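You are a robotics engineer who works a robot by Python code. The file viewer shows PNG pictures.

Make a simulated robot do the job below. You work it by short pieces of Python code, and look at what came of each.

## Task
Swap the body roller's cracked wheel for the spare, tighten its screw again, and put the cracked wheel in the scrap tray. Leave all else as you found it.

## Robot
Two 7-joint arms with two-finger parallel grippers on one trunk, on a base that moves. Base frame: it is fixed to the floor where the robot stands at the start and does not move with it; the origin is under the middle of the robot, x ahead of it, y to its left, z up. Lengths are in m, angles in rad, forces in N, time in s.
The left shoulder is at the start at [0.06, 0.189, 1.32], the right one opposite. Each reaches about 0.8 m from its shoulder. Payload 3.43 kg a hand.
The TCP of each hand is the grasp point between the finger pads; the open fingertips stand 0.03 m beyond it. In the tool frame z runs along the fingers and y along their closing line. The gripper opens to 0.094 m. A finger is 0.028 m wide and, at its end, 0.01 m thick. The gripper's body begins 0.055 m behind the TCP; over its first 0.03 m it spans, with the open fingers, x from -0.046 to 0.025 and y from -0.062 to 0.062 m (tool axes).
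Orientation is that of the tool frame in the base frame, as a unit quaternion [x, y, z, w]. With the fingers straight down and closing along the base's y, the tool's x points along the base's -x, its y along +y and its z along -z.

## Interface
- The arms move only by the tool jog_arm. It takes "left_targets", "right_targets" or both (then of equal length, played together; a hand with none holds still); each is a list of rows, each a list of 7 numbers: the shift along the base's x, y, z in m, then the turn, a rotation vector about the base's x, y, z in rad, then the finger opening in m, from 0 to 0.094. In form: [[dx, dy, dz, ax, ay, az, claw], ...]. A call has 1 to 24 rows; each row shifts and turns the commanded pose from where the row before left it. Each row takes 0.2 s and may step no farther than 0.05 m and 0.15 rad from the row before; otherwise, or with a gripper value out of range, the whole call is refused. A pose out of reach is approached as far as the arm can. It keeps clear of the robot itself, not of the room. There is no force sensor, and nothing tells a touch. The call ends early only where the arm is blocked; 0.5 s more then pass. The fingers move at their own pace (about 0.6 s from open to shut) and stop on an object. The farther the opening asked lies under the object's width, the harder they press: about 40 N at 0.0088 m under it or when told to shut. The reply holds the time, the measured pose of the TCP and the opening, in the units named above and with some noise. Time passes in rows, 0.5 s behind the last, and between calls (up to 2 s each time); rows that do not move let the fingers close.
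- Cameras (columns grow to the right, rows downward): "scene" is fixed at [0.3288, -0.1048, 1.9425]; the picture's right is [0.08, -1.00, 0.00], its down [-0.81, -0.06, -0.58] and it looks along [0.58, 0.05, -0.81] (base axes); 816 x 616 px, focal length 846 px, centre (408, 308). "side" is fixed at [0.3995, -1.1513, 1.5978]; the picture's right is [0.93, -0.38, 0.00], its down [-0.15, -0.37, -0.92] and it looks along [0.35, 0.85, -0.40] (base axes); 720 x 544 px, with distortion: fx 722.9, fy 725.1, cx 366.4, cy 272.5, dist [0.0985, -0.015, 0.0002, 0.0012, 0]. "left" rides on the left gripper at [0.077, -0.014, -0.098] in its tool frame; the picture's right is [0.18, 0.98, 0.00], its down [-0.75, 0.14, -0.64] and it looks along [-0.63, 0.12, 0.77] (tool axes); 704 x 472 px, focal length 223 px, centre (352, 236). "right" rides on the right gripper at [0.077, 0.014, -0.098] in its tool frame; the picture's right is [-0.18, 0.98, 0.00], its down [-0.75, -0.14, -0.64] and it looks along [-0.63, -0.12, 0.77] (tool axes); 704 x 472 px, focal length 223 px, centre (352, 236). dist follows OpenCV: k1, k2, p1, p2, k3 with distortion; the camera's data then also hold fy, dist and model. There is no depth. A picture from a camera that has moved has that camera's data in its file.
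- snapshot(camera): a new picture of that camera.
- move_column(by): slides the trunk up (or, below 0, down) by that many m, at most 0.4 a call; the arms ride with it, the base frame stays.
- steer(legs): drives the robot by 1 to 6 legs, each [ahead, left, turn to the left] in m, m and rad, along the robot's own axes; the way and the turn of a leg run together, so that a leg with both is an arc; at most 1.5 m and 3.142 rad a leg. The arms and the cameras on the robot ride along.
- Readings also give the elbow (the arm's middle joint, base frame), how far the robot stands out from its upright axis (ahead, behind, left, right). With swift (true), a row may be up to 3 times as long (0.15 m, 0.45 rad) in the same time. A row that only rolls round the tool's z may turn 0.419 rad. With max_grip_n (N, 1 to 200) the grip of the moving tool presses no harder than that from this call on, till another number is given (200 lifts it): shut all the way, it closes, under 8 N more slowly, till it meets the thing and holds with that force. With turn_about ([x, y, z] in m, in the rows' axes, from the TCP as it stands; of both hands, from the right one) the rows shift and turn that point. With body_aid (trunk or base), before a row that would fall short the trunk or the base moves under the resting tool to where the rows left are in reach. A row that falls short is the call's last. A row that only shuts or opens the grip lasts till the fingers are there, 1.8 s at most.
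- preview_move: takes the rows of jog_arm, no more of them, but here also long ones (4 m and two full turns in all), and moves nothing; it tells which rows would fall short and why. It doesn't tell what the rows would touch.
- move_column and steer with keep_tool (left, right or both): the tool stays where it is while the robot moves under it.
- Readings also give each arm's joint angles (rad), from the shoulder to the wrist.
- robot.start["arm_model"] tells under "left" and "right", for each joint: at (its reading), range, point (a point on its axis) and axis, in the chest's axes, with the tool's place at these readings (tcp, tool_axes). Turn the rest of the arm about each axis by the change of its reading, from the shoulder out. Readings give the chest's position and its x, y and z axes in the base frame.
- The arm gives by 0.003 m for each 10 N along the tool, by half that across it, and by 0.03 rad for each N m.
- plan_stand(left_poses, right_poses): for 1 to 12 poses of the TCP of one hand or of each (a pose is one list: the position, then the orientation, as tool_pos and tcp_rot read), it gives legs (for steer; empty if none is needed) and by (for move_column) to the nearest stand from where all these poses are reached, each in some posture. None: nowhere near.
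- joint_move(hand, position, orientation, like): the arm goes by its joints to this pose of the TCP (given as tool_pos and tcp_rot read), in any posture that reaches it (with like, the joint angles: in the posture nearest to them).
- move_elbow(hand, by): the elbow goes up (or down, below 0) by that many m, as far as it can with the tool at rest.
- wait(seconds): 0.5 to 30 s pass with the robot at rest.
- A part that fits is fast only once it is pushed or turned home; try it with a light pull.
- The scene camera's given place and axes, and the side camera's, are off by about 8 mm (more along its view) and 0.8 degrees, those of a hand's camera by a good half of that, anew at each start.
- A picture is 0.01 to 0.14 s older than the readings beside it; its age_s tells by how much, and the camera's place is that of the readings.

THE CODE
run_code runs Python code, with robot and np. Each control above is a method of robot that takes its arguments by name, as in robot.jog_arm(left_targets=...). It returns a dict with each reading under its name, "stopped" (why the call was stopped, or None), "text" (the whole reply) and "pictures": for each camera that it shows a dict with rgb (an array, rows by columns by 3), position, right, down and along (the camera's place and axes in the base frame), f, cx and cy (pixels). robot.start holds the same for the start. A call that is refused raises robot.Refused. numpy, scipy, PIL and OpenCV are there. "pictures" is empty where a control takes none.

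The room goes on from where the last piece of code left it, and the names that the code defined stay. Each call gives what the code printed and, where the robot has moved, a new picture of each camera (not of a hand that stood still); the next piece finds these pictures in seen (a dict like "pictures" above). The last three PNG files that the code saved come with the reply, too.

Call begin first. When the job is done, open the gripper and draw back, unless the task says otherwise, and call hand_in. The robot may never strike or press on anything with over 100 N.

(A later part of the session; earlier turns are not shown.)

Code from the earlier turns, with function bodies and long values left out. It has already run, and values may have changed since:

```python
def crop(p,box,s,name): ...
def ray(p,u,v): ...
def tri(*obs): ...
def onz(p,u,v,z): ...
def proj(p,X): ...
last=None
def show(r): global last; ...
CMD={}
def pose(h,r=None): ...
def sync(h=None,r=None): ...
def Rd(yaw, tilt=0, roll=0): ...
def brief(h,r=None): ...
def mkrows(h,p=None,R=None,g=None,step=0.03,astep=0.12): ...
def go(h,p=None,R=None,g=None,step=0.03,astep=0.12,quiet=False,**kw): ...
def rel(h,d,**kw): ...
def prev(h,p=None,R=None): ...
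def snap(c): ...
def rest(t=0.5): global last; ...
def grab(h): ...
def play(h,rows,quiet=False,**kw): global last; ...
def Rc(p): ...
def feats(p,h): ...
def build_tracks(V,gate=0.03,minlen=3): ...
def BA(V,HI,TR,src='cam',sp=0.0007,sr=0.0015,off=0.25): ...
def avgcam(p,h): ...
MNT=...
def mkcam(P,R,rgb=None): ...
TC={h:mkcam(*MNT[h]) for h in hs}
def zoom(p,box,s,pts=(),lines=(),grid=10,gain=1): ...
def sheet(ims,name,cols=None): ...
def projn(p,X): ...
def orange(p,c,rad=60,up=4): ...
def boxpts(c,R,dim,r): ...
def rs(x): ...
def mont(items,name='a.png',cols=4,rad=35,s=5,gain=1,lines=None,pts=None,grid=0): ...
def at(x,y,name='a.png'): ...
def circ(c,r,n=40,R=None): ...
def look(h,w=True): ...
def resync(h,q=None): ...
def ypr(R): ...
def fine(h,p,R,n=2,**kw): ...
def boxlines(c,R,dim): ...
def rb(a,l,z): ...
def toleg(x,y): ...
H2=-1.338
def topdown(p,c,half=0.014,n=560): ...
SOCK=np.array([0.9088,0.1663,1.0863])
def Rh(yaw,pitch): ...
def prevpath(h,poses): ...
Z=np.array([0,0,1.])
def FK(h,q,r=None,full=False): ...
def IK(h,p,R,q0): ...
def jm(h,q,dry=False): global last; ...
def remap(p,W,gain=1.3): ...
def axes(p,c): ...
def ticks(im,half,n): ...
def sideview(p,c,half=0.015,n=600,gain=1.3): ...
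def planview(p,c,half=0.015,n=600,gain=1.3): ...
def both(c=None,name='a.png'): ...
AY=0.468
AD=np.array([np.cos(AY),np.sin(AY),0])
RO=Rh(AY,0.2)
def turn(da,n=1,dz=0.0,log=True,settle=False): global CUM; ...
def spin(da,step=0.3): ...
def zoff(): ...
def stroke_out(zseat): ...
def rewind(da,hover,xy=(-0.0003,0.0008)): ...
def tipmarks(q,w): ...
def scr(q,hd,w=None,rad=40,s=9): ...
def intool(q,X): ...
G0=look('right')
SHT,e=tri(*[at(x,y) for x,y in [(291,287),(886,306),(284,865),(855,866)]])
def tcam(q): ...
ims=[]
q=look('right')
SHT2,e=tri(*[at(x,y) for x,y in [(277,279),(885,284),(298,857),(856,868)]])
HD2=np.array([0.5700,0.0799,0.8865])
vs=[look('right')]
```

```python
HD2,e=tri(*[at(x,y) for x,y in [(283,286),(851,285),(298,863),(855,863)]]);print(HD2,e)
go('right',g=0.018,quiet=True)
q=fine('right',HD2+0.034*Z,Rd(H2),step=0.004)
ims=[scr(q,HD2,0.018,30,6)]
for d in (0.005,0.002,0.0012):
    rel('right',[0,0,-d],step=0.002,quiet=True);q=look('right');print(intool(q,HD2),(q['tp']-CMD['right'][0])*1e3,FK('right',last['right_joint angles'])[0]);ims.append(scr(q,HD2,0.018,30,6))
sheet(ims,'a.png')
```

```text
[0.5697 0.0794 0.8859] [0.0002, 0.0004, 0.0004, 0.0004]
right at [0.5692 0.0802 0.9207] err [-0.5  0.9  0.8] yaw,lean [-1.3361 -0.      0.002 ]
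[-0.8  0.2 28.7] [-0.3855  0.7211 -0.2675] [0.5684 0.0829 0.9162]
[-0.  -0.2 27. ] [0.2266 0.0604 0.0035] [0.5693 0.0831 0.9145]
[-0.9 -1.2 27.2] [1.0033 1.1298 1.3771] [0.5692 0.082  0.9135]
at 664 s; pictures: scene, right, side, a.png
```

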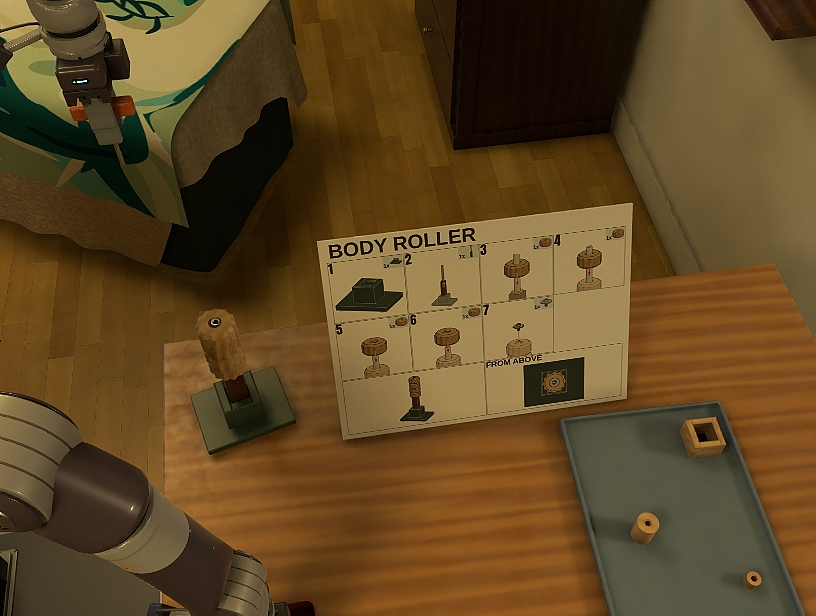

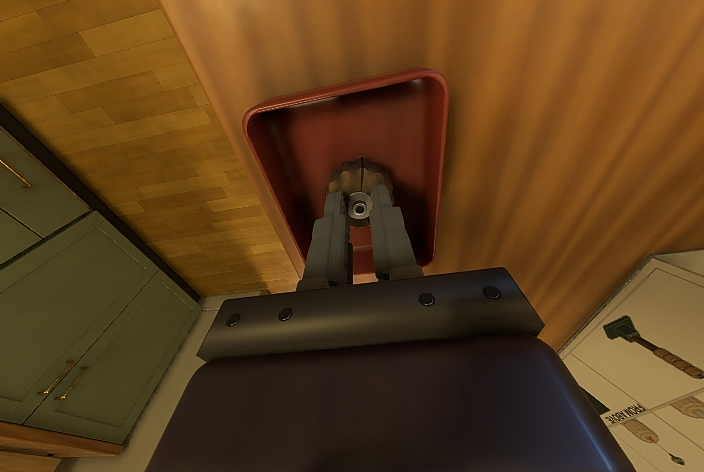

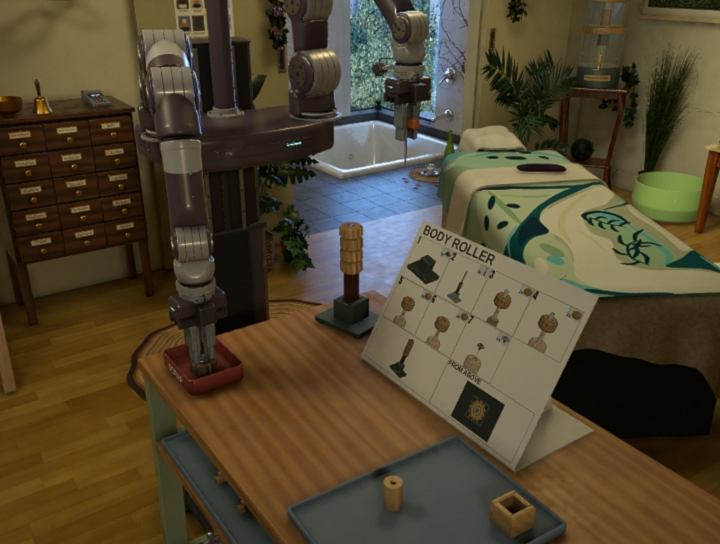

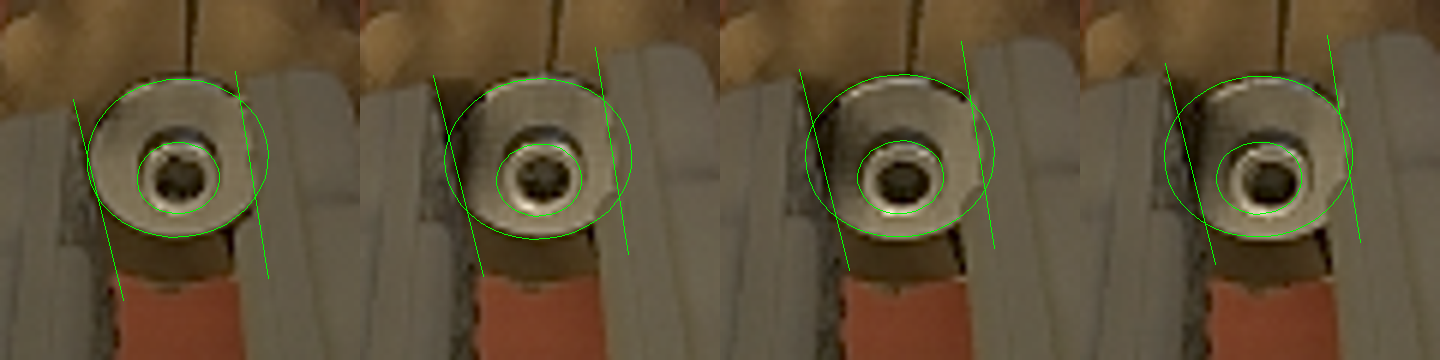

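```python
rel('right',[0,0,-0.001],quiet=True);q=look('right');print(intool(q,HD2),FK('right',last['right_joint angles'])[0]);ims=[zoom(q,(320,150,400,240),4,grid=0,gain=1.6)]
rel('right',[0,0,0.0005],quiet=True)
go('right',g=0.0,max_grip_n=7);go('right',g=0.0,max_grip_n=15)
G1=look('right');ims.append(zoom(G1,(320,150,400,240),4,grid=0,gain=1.6))
rel('right',[0,0,0.005],step=0.0015);q=look('right');ims.append(zoom(q,(320,150,400,240),4,grid=0,gain=1.6))
ims.append(zoom(G0,(320,150,400,240),4,grid=0,gain=1.6))
sheet(ims,'a.png')
```

```text
[-0.9 -1.2 26.8] [0.5694 0.083  0.9123]
right t 665.7 p [0.5699 0.0811 0.9133] err mm [0.2 1.7 2.1] rot err [-0.001 -0.002  0.003] w 0.0075 j [0.332, 1.052, 0.583, 1.136, 0.0, 0.368, -0.33] 
right t 666.0 p [0.5699 0.081  0.9133] err mm [0.2 1.6 2.1] rot err [-0.001 -0.002  0.003] w 0.0074 j [0.332, 1.052, 0.583, 1.136, 0.0, 0.368, -0.33] 
right t 667.6 p [0.5701 0.0809 0.9179] err mm [0.4 1.5 1.7] rot err [-0.001 -0.002  0.003] w 0.0075 j [0.332, 1.033, 0.585, 1.15, 0.0, 0.37, -0.332]
at 668 s; pictures: scene, right, side, a.png
```

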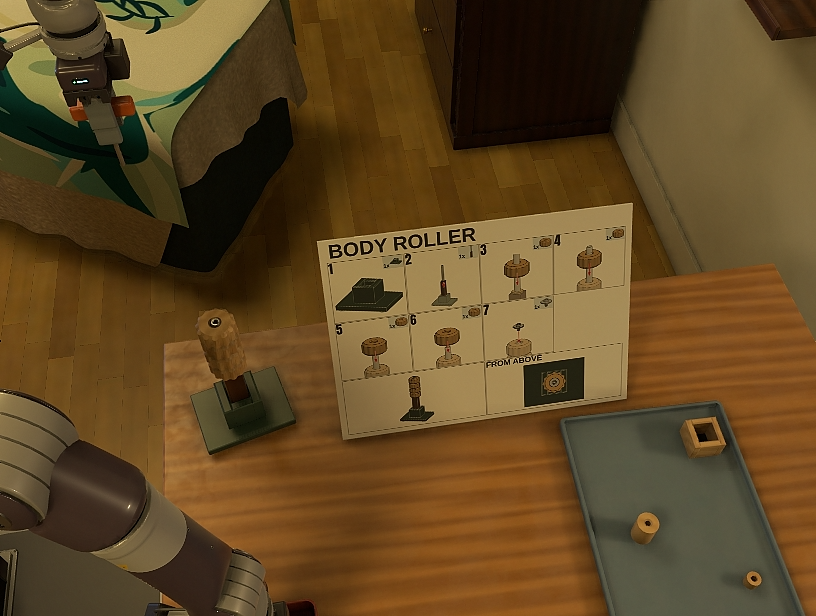

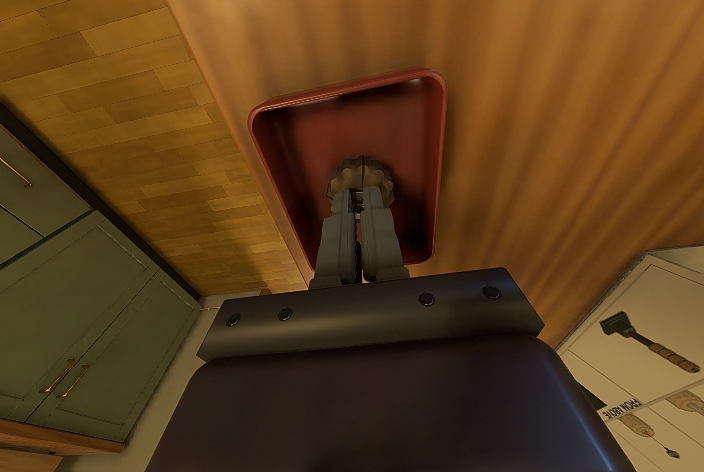

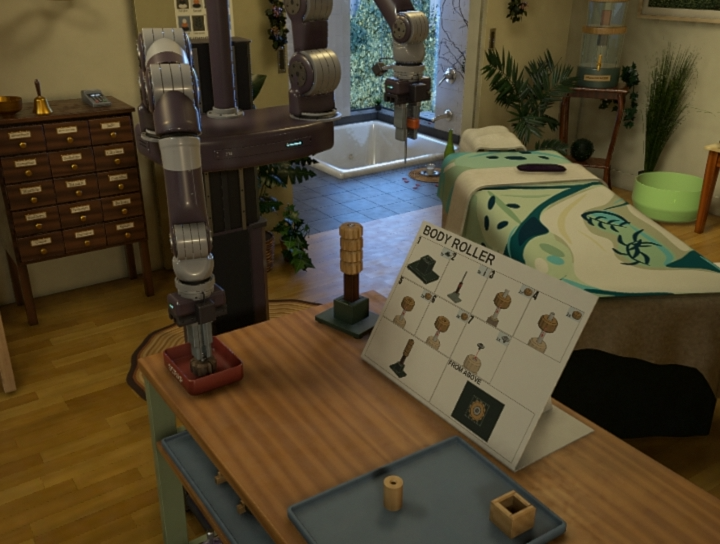

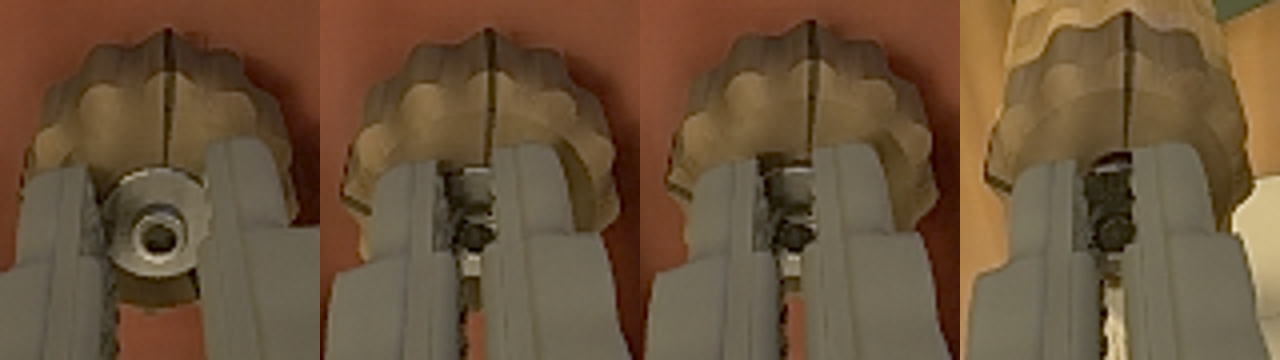

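```python
rel('right',[0,0,0.02],step=0.004);rel('right',[0,0,0.06],step=0.02)
go('right',[0.76,0.12,1.15],step=0.025)
yl=H2-0.5;hd=np.array([np.cos(yl),np.sin(yl),0]);lf=np.array([-hd[1],hd[0],0])
LP=np.r_[SHT2[:2],1.03]-0.10*hd+0.155*lf;print(LP)
resync('left');go('left',np.r_[LP[:2],1.2],Rd(yl));go('left',LP,step=0.02)
go('right',SHT2+0.068*Z,step=0.02)
q=fine('right',SHT2+0.052*Z,Rd(H2),step=0.005);l=look('left',False)
sheet([sideview(l,SHT2+0.008*Z,0.025,750,1.5),zoom(q,(320,150,400,240),8,grid=0,gain=1.6)],'a.png');print(axes(l,SHT2))
```

```text
right t 669.4 p [0.5689 0.0798 0.9368] err mm [-0.8  0.4  0.6] rot err [-0.001 -0.002  0.003] w 0.0075 j [0.33, 0.972, 0.588, 1.192, 0.0, 0.387, -0.33] 
right t 670.5 p [0.5699 0.0801 0.9963] err mm [0.2 0.7 0.1] rot err [-0.001 -0.002  0.003] w 0.0074 j [0.332, 0.792, 0.586, 1.311, 0.0, 0.449, -0.332] 
right t 673.7 p [0.7605 0.1208 1.1511] err mm [0.5 0.8 1.1] rot err [-0.001 -0.002  0.003] w 0.0075 j [-0.14, 0.401, 0.504, 1.532, -0.002, 0.702, 0.141] 
[1.0843 0.2222 1.03  ]
left t 675.8 p [1.0863 0.2196 1.2012] err mm [ 2.  -2.6  1.2] rot err [ 0.003 -0.     0.002] w 0.0214 j [0.045, 0.218, 0.555, 1.58, -0.002, 0.789, -0.546] 
left t 678.0 p [1.0841 0.2199 1.0301] err mm [-0.2 -2.3  0.1] rot err [ 0.004 -0.002  0.003] w 0.0214 j [0.044, 0.546, 0.724, 1.454, -0.005, 0.417, -0.541] 
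right t 680.2 p [0.9098 0.1693 1.1486] err mm [ 1.4  2.6 -0.8] rot err [-0.002  0.004  0.003] w 0.0075 j [-0.494, 0.527, 0.438, 1.381, -0.003, 0.798, 0.497] 
right at [0.9086 0.167  1.1327] err [ 0.2  0.3 -0.6] yaw,lean [-1.3446 -0.0017  0.0007]
(array([-0.8009, -0.5987,  0.    ]), array([-0.5987,  0.8009,  0.    ]))
at 684 s; pictures: scene, right, left, side, a.png
```

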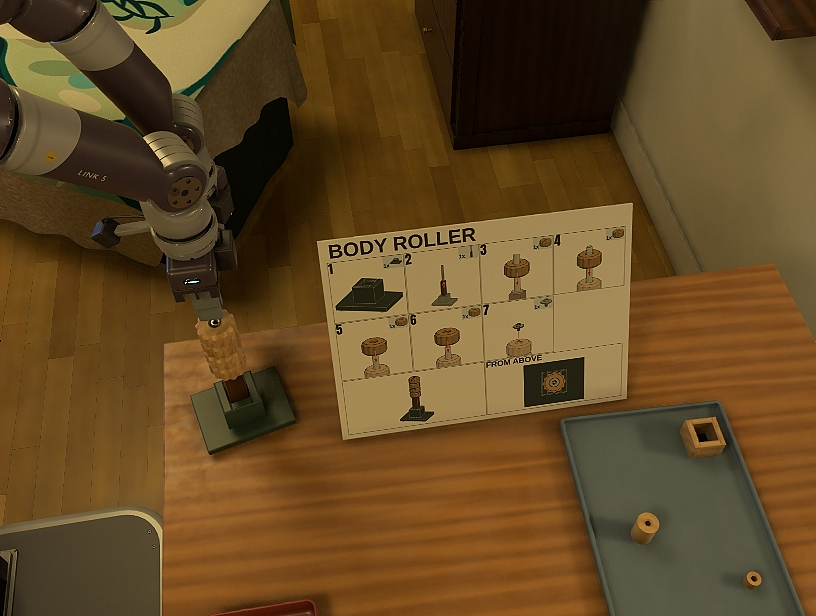

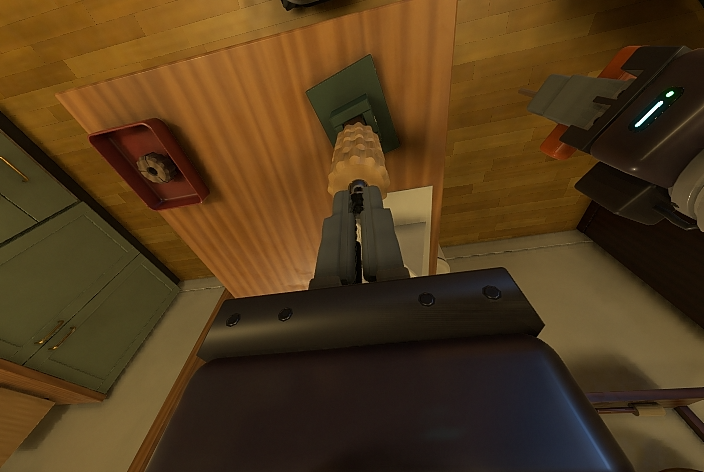

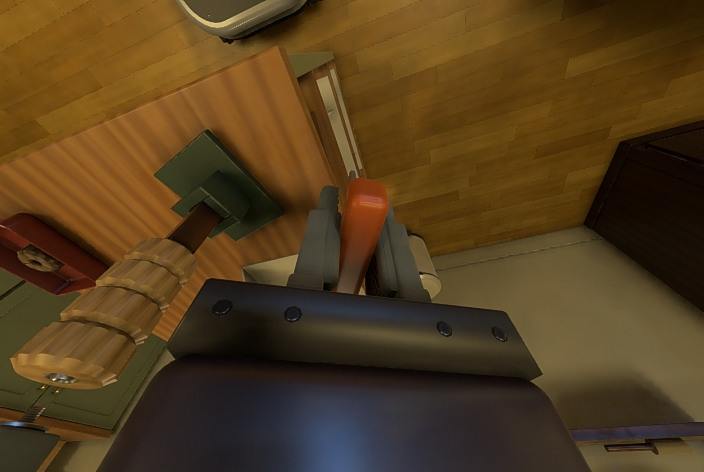

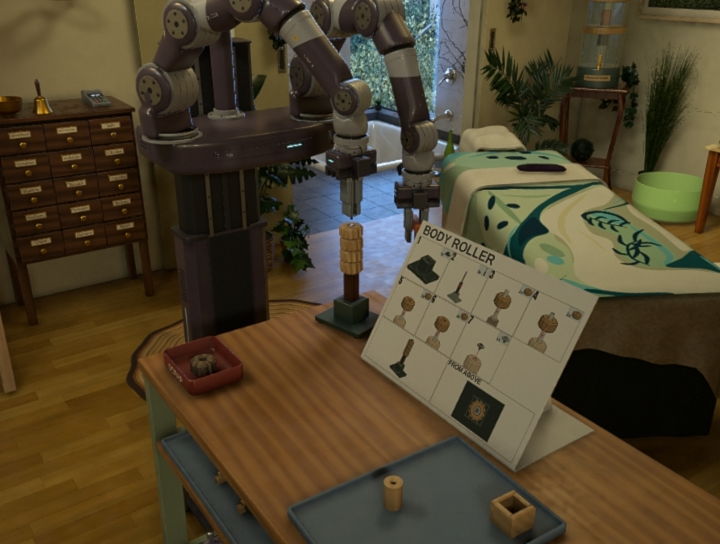

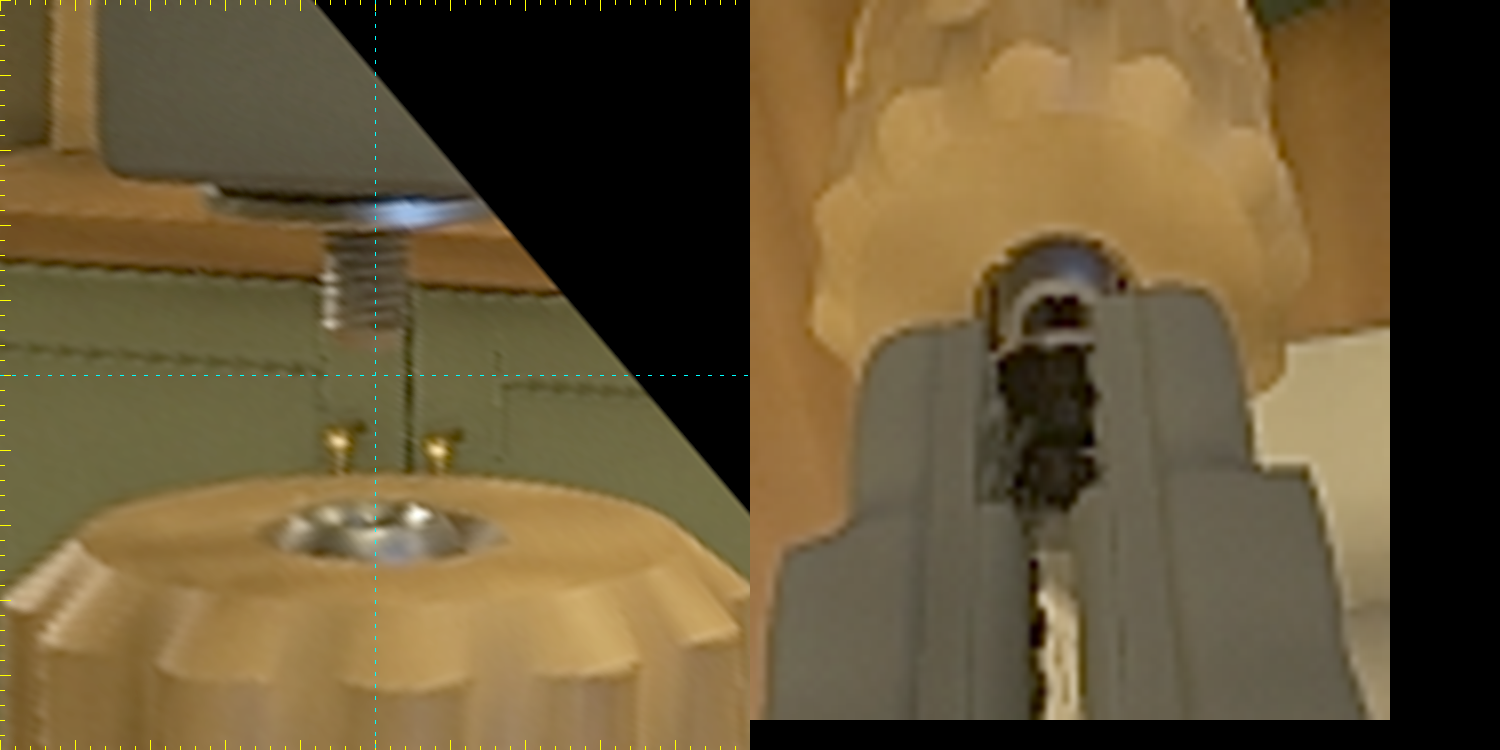

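```python
print('mouth in tool',onz(TC['right'],358.4,189.7,0.0513)*1e3,'head in tool',onz(TC['right'],358.3,208.8,0.0265)*1e3)
rel('right',[-0.0005,0.0007,-0.009],step=0.003,quiet=True)
def sv():
    q=look('right');l=look('left',False);print('tcp-mouth',np.round((q['tp']-SHT2)*1e3,1),'cmd',np.round((CMD['right'][0]-SHT2)*1e3,1),'w',last['right_gripper_width'])
    return q,l
q,l=sv();sheet([sideview(l,SHT2+0.003*Z,0.015,720,1.5),zoom(q,(330,165,390,225),12,grid=0,gain=1.6,lines=[projn(TC['right'],np.array([[0,0,0.02],[0,0,0.09]]))])],'a.png')
```

```text
mouth in tool [ 0.6096 -0.0982 51.3   ] head in tool [-0.5032 -0.8644 26.5   ]
tcp-mouth [ 0.4  0.3 43. ] cmd [-0.5  0.7 43. ] w 0.0074
at 685 s; pictures: scene, right, side, a.png
```

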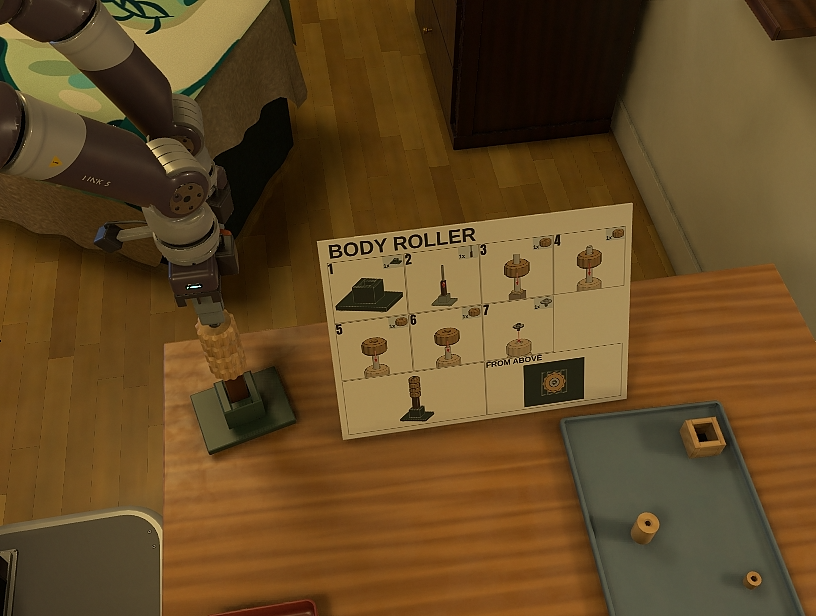

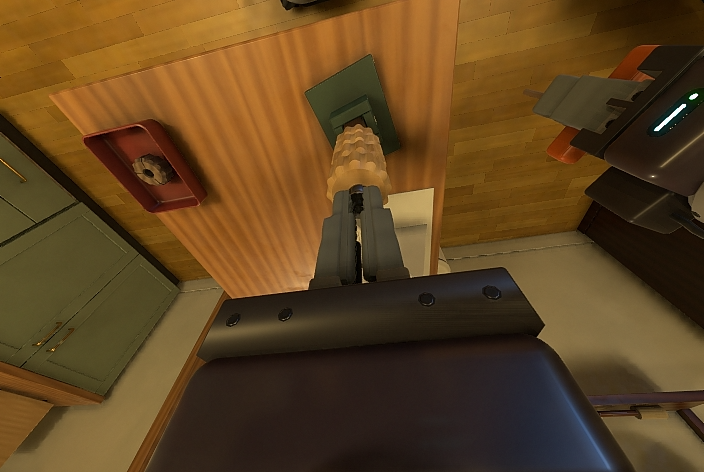

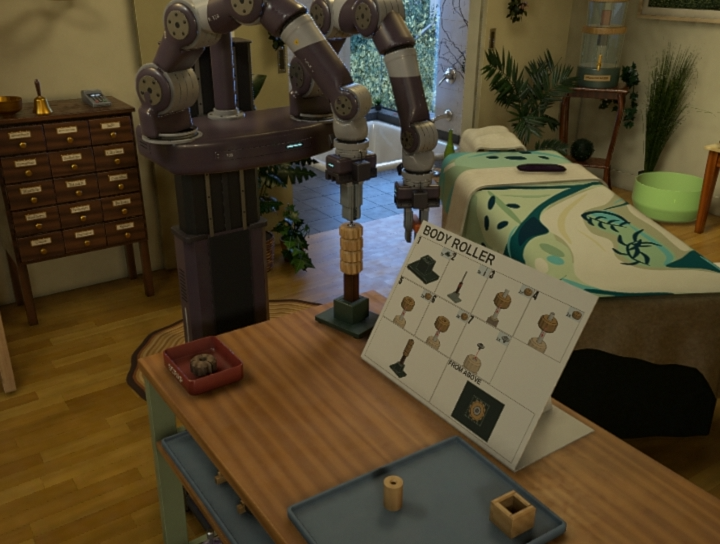

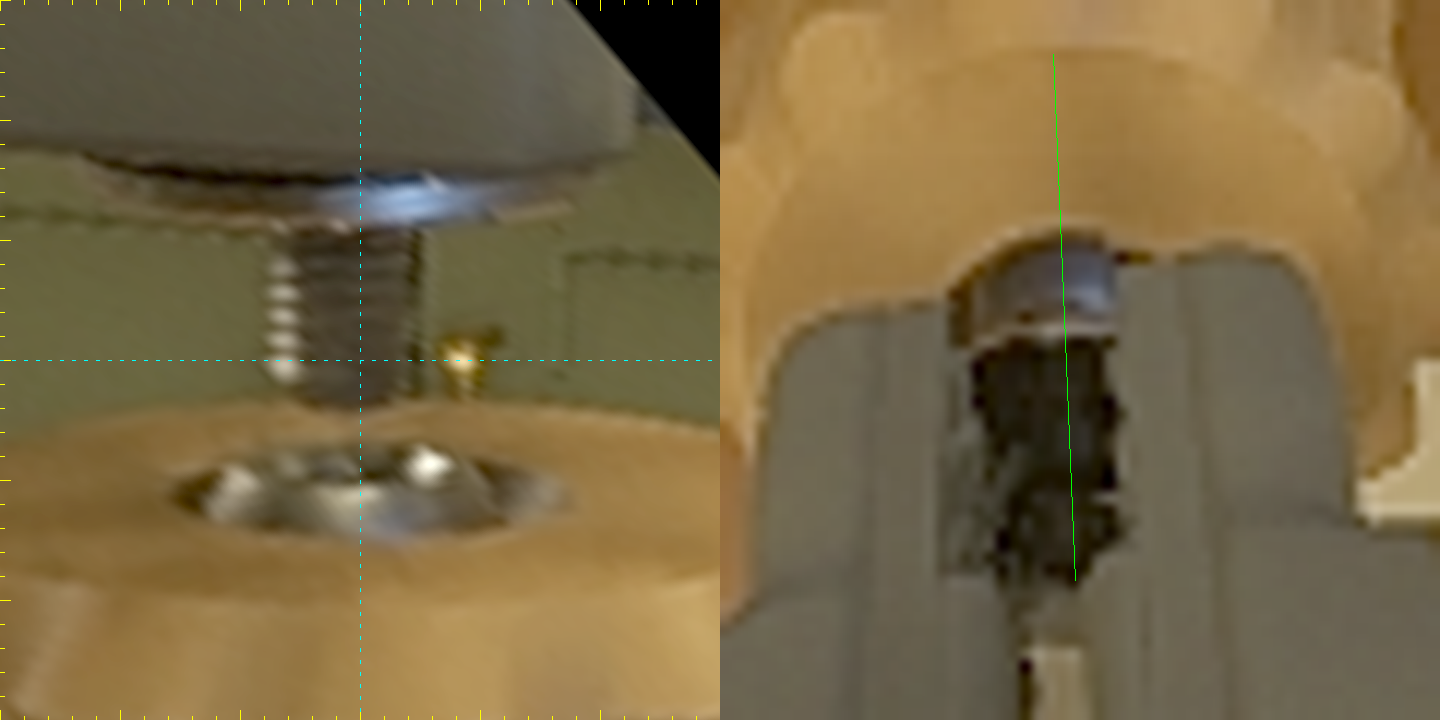

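```python
ims=[]
for d in ([-0.0003,0.0004,-0.0025],[0,0,-0.002],[0,0,-0.002]):
    rel('right',d,step=0.001,quiet=True);q,l=sv();ims.append(sideview(l,SHT2+0.003*Z,0.015,480,1.5))
    if (q['tp']-CMD['right'][0])[2]>0.002: break
sheet(ims,'a.png')
```

```text
tcp-mouth [ 1.2  1.  41. ] cmd [-0.8  1.1 40.5] w 0.0074
tcp-mouth [-0.1  0.2 39. ] cmd [-0.8  1.1 38.5] w 0.0074
tcp-mouth [-0.3 -0.  37. ] cmd [-0.8  1.1 36.5] w 0.0074
at 689 s; pictures: scene, right, side, a.png
```

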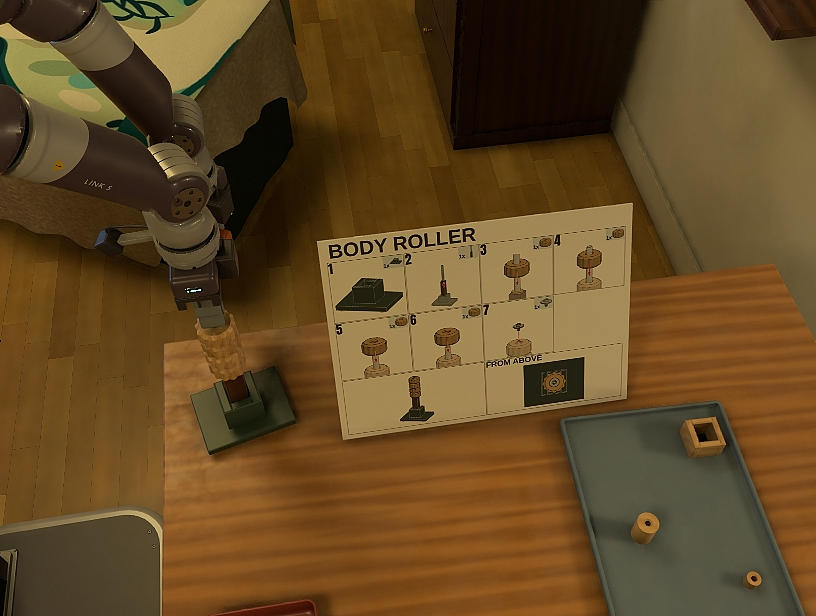

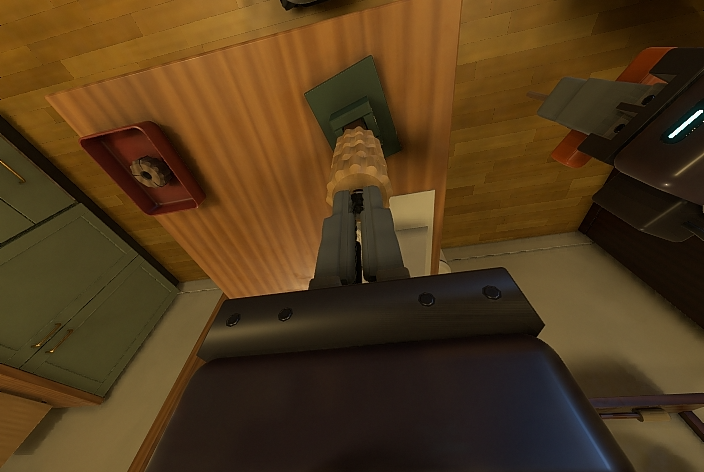

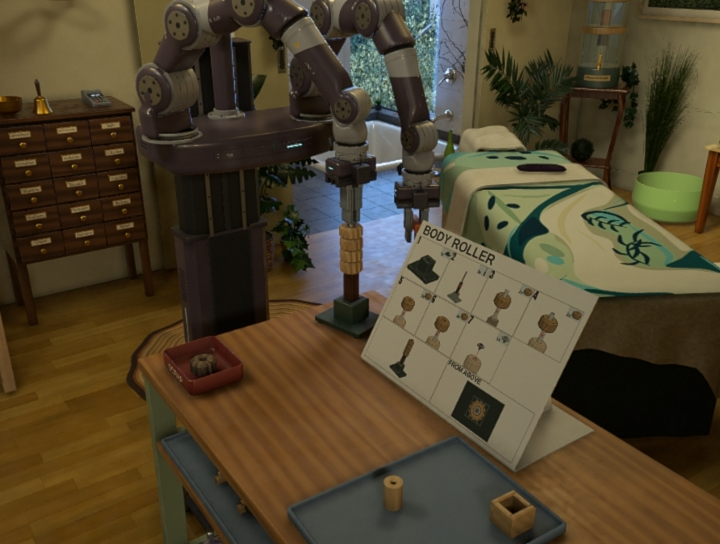

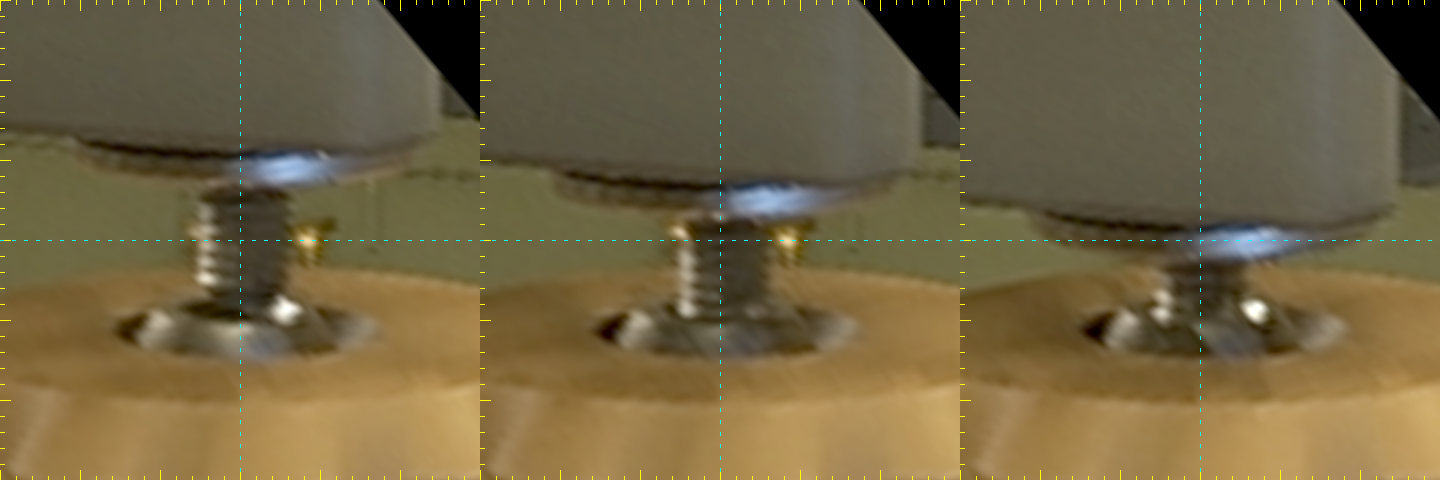

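```python
ims=[]
rel('right',[0.0003,-0.0004,-0.0012],quiet=True);q,l=sv();ims.append(sideview(l,SHT2+0.003*Z,0.015,480,1.5))
go('right',g=0.018,quiet=True);q,l=sv();ims.append(sideview(l,SHT2+0.003*Z,0.015,480,1.5))
rel('right',[0,0,0.015],step=0.004,quiet=True);q,l=sv();ims.append(sideview(l,SHT2+0.003*Z,0.015,480,1.5))
sheet(ims,'a.png')
```

```text
tcp-mouth [-0.2 -0.1 37. ] cmd [-0.5  0.7 35.3] w 0.0074
tcp-mouth [-0.8  0.7 35.8] cmd [-0.5  0.7 35.3] w 0.0177
tcp-mouth [-0.4  0.5 50.1] cmd [-0.5  0.7 50.3] w 0.0176
at 693 s; pictures: scene, right, side, a.png
```

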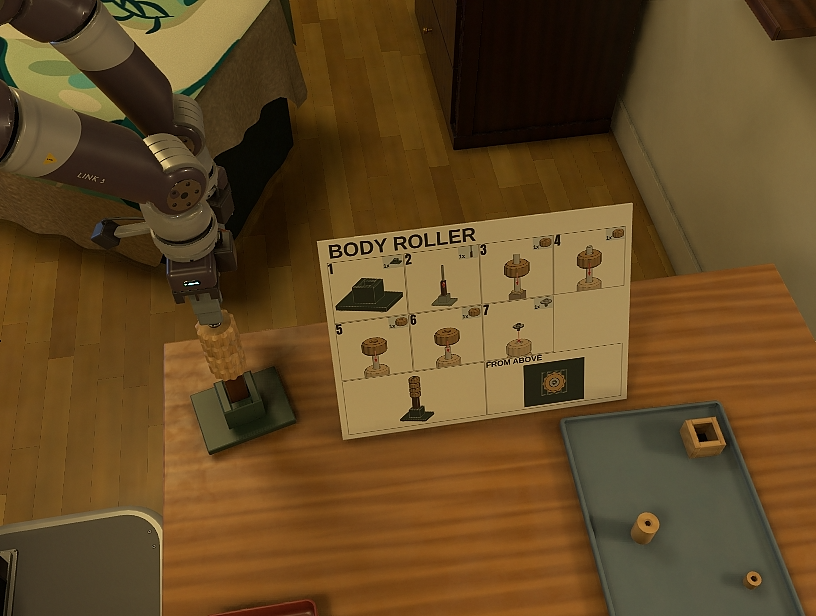

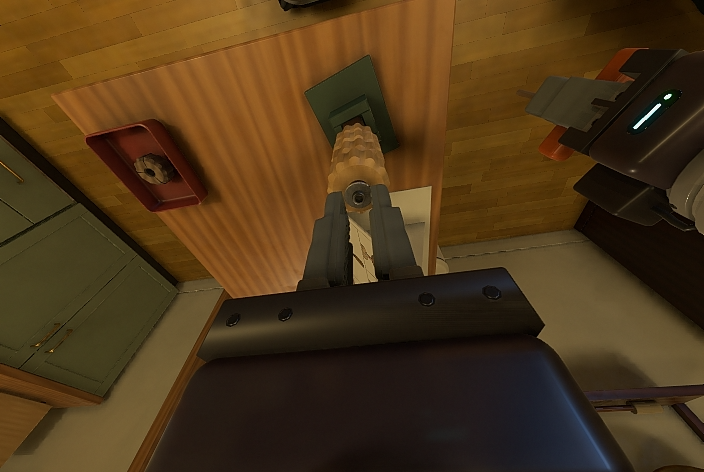

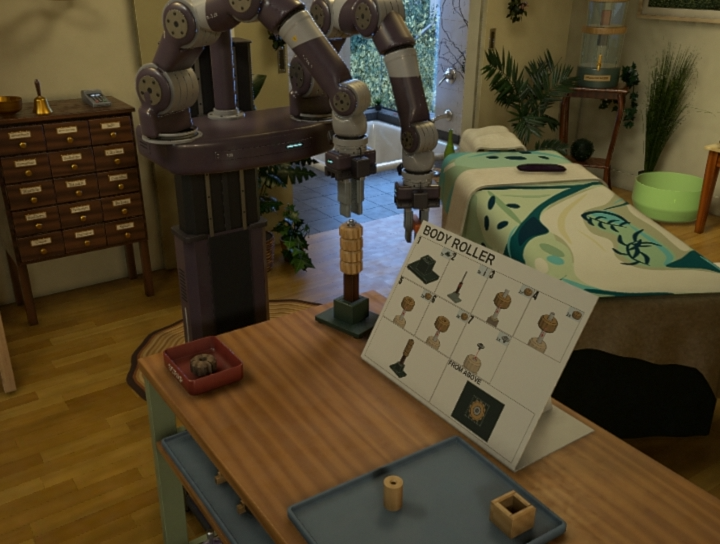

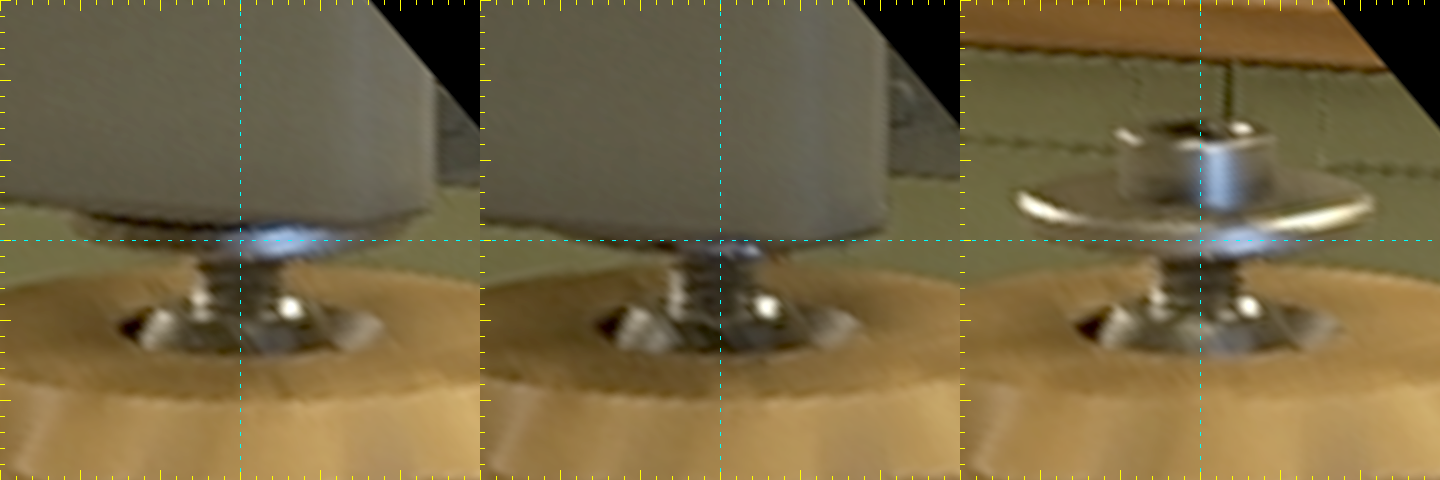

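```python
go('left',np.r_[LP[:2],1.2]);go('left',[1.11,0.32,1.24],Rd(H2))
HEAD=SHT2+0.0105*Z
R=Rd(H2-1.6);off=R.apply(MNT['right'][0])
go('right',SHT2+0.065*Z,g=0.094);rest(1.0)
go('right',np.r_[HEAD[:2]-0.9*off[:2],1.145],R)
go('right',np.r_[HEAD[:2]-0.9*off[:2],1.062],R,step=0.015);c2=look('right')
sheet([ticks(topdown(c2,HEAD,0.01,800),0.01,800)],'b.png')
```

```text
left t 695.1 p [1.0867 0.2217 1.199 ] err mm [ 2.4 -0.5 -1. ] rot err [ 0.004 -0.002  0.003] w 0.0214 j [0.049, 0.208, 0.543, 1.587, -0.002, 0.806, -0.548] 
left t 696.6 p [1.1097 0.3193 1.2416] err mm [-0.3 -0.7  1.6] rot err [0.002 0.003 0.003] w 0.0214 j [0.216, -0.103, 0.564, 1.88, 0.002, 0.803, -0.218] 
right t 697.5 p [0.9107 0.1669 1.1468] err mm [2.3 0.2 0.4] rot err [ 0.003 -0.005 -0.007] w 0.0938 j [-0.489, 0.546, 0.44, 1.368, 0.007, 0.787, 0.492] 
right t 701.7 p [0.8343 0.1607 1.1447] err mm [ 0.7 -0.8 -0.3] rot err [-0.004 -0.002 -0.005] w 0.0938 j [-0.344, 0.405, 0.515, 1.538, -0.002, 0.677, 1.953] 
right t 703.3 p [0.8349 0.162  1.0624] err mm [1.3 0.5 0.4] rot err [-0.002 -0.    -0.005] w 0.0938 j [-0.346, 0.581, 0.588, 1.464, -0.002, 0.504, 1.957]
at 704 s; pictures: scene, right, left, side, b.png
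```

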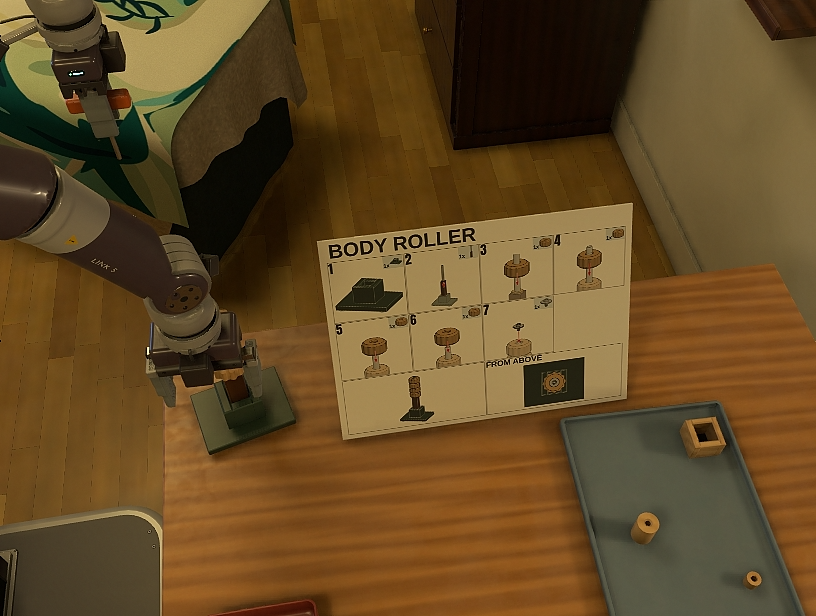

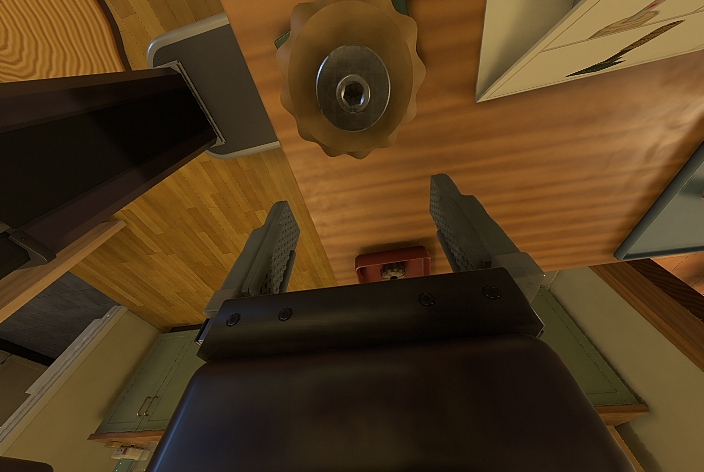

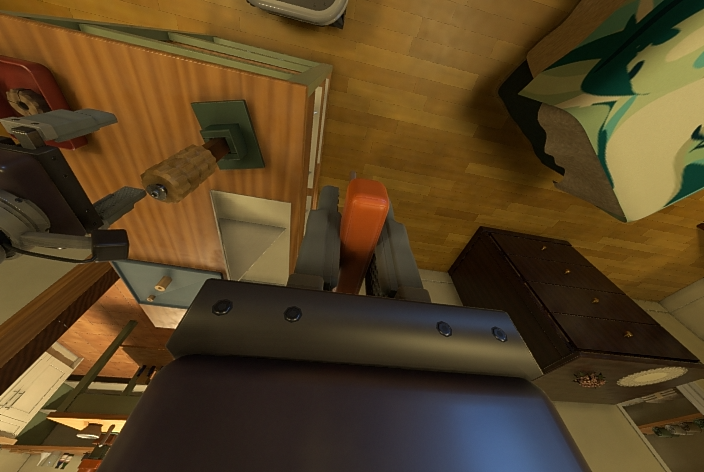

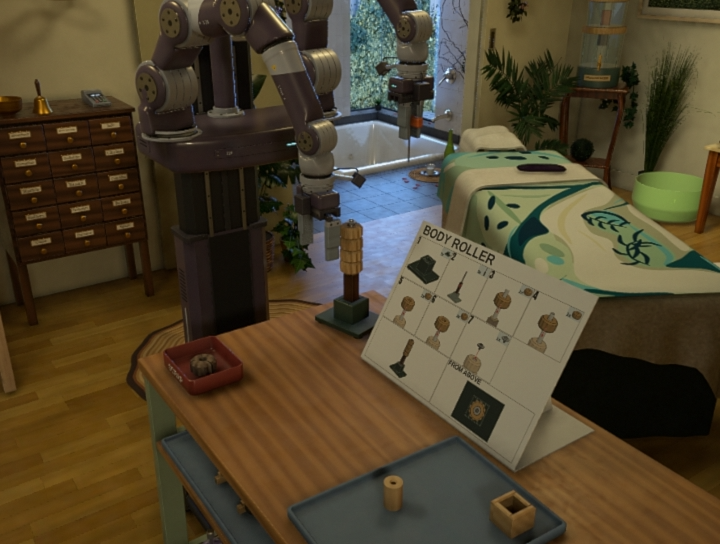

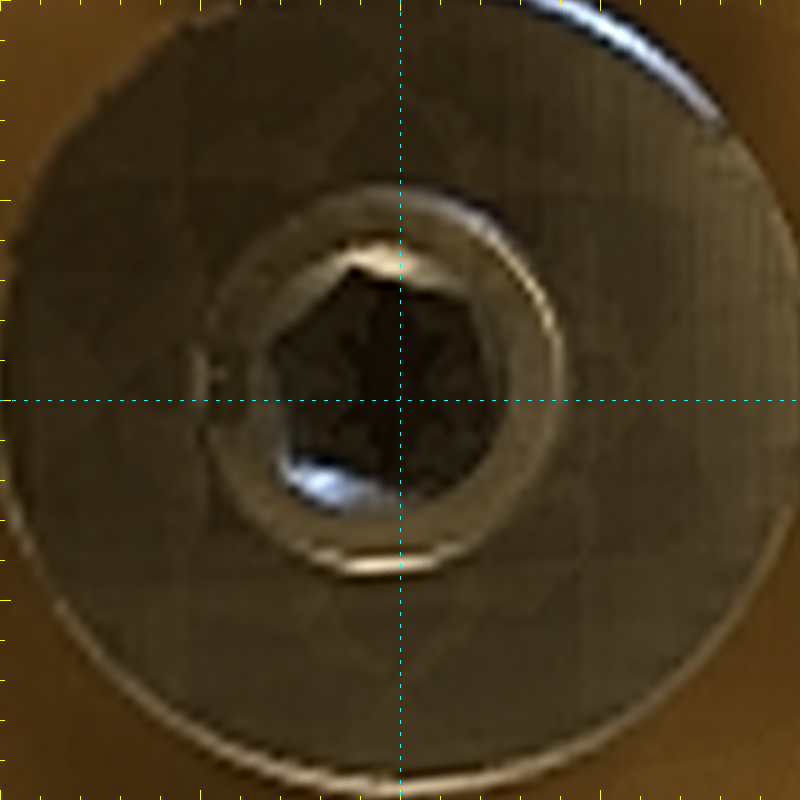

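```python
go('right',CMD['right'][0]+0.085*Z)
go('right',[0.60,0.08,1.12],Rd(AY-np.pi))
jm('right',[0.35,0.7,0.35,1.45,0,0.6,-0.9])
jm('right',[0.35,0.8,0.4,1.35,-0.5,-0.6,-2.2])
jm('right',[0.40,1.0,0.47,1.05,-2.05,-1.55,-2.6])
OBS=np.r_[SHT2[:2],1.024]-0.006*AD
go('right',OBS-0.10*AD,RO)
q=fine('right',OBS,RO,step=0.02)
Hc=np.r_[SHT2[:2],1.028]
mont([(q,Hc)],'b.png',1,130,3,gain=1.5,lines=[circ(Hc+z*Z,.025) for z in(-.026,0,.026)])
sheet([sideview(q,SOCK,0.018,720)],'a.png')
```

```text
right t 704.8 p [0.8363 0.1609 1.1478] err mm [ 2.7 -0.6  0.8] rot err [-0.006 -0.003 -0.003] w 0.0938 j [-0.346, 0.405, 0.511, 1.534, -0.002, 0.682, 1.957] 
right t 707.2 p [0.5996 0.0791 1.1209] err mm [-0.4 -0.9  0.9] rot err [-0.     0.002 -0.006] w 0.0938 j [0.262, 0.503, 0.513, 1.464, -0.002, 0.66, 1.087] 
min dist to roller axis 0.323 min z 1.095 end [0.557  0.052  1.0953]
right t 710.2 p [0.5568 0.0515 1.097 ] err mm [0. 0. 0.] rot err [0. 0. 0.] w 0.0938 j [0.354, 0.644, 0.452, 1.389, 0.002, 0.614, -0.906] 
min dist to roller axis 0.37 min z 1.095 end [ 0.5925 -0.1316  1.1729]
right t 712.1 p [ 0.5909 -0.1309  1.1733] err mm [0. 0. 0.] rot err [0. 0. 0.] w 0.0938 j [0.354, 0.752, 0.496, 1.283, -0.518, -0.586, -2.18] 
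min dist to roller axis 0.209 min z 1.135 end [0.7224 0.0725 1.1352]
right t 714.8 p [0.7212 0.0719 1.1351] err mm [0. 0. 0.] rot err [0. 0. 0.] w 0.0938 j [0.401, 1.0, 0.466, 1.052, -2.054, -1.552, -2.595] 
right t 716.5 p [0.8148 0.1218 1.0217] err mm [ 1.   2.9 -2.3] rot err [-0.004  0.003 -0.001] w 0.0938 j [0.18, 1.395, 0.408, 0.791, -2.026, -1.602, -2.648] 
right at [0.903  0.1635 1.0244] err [-0.1 -0.5  0.4] yaw,lean [-2.6505  0.8718  0.4484]
at 720 s; pictures: scene, right, side, b.png, a.png
```

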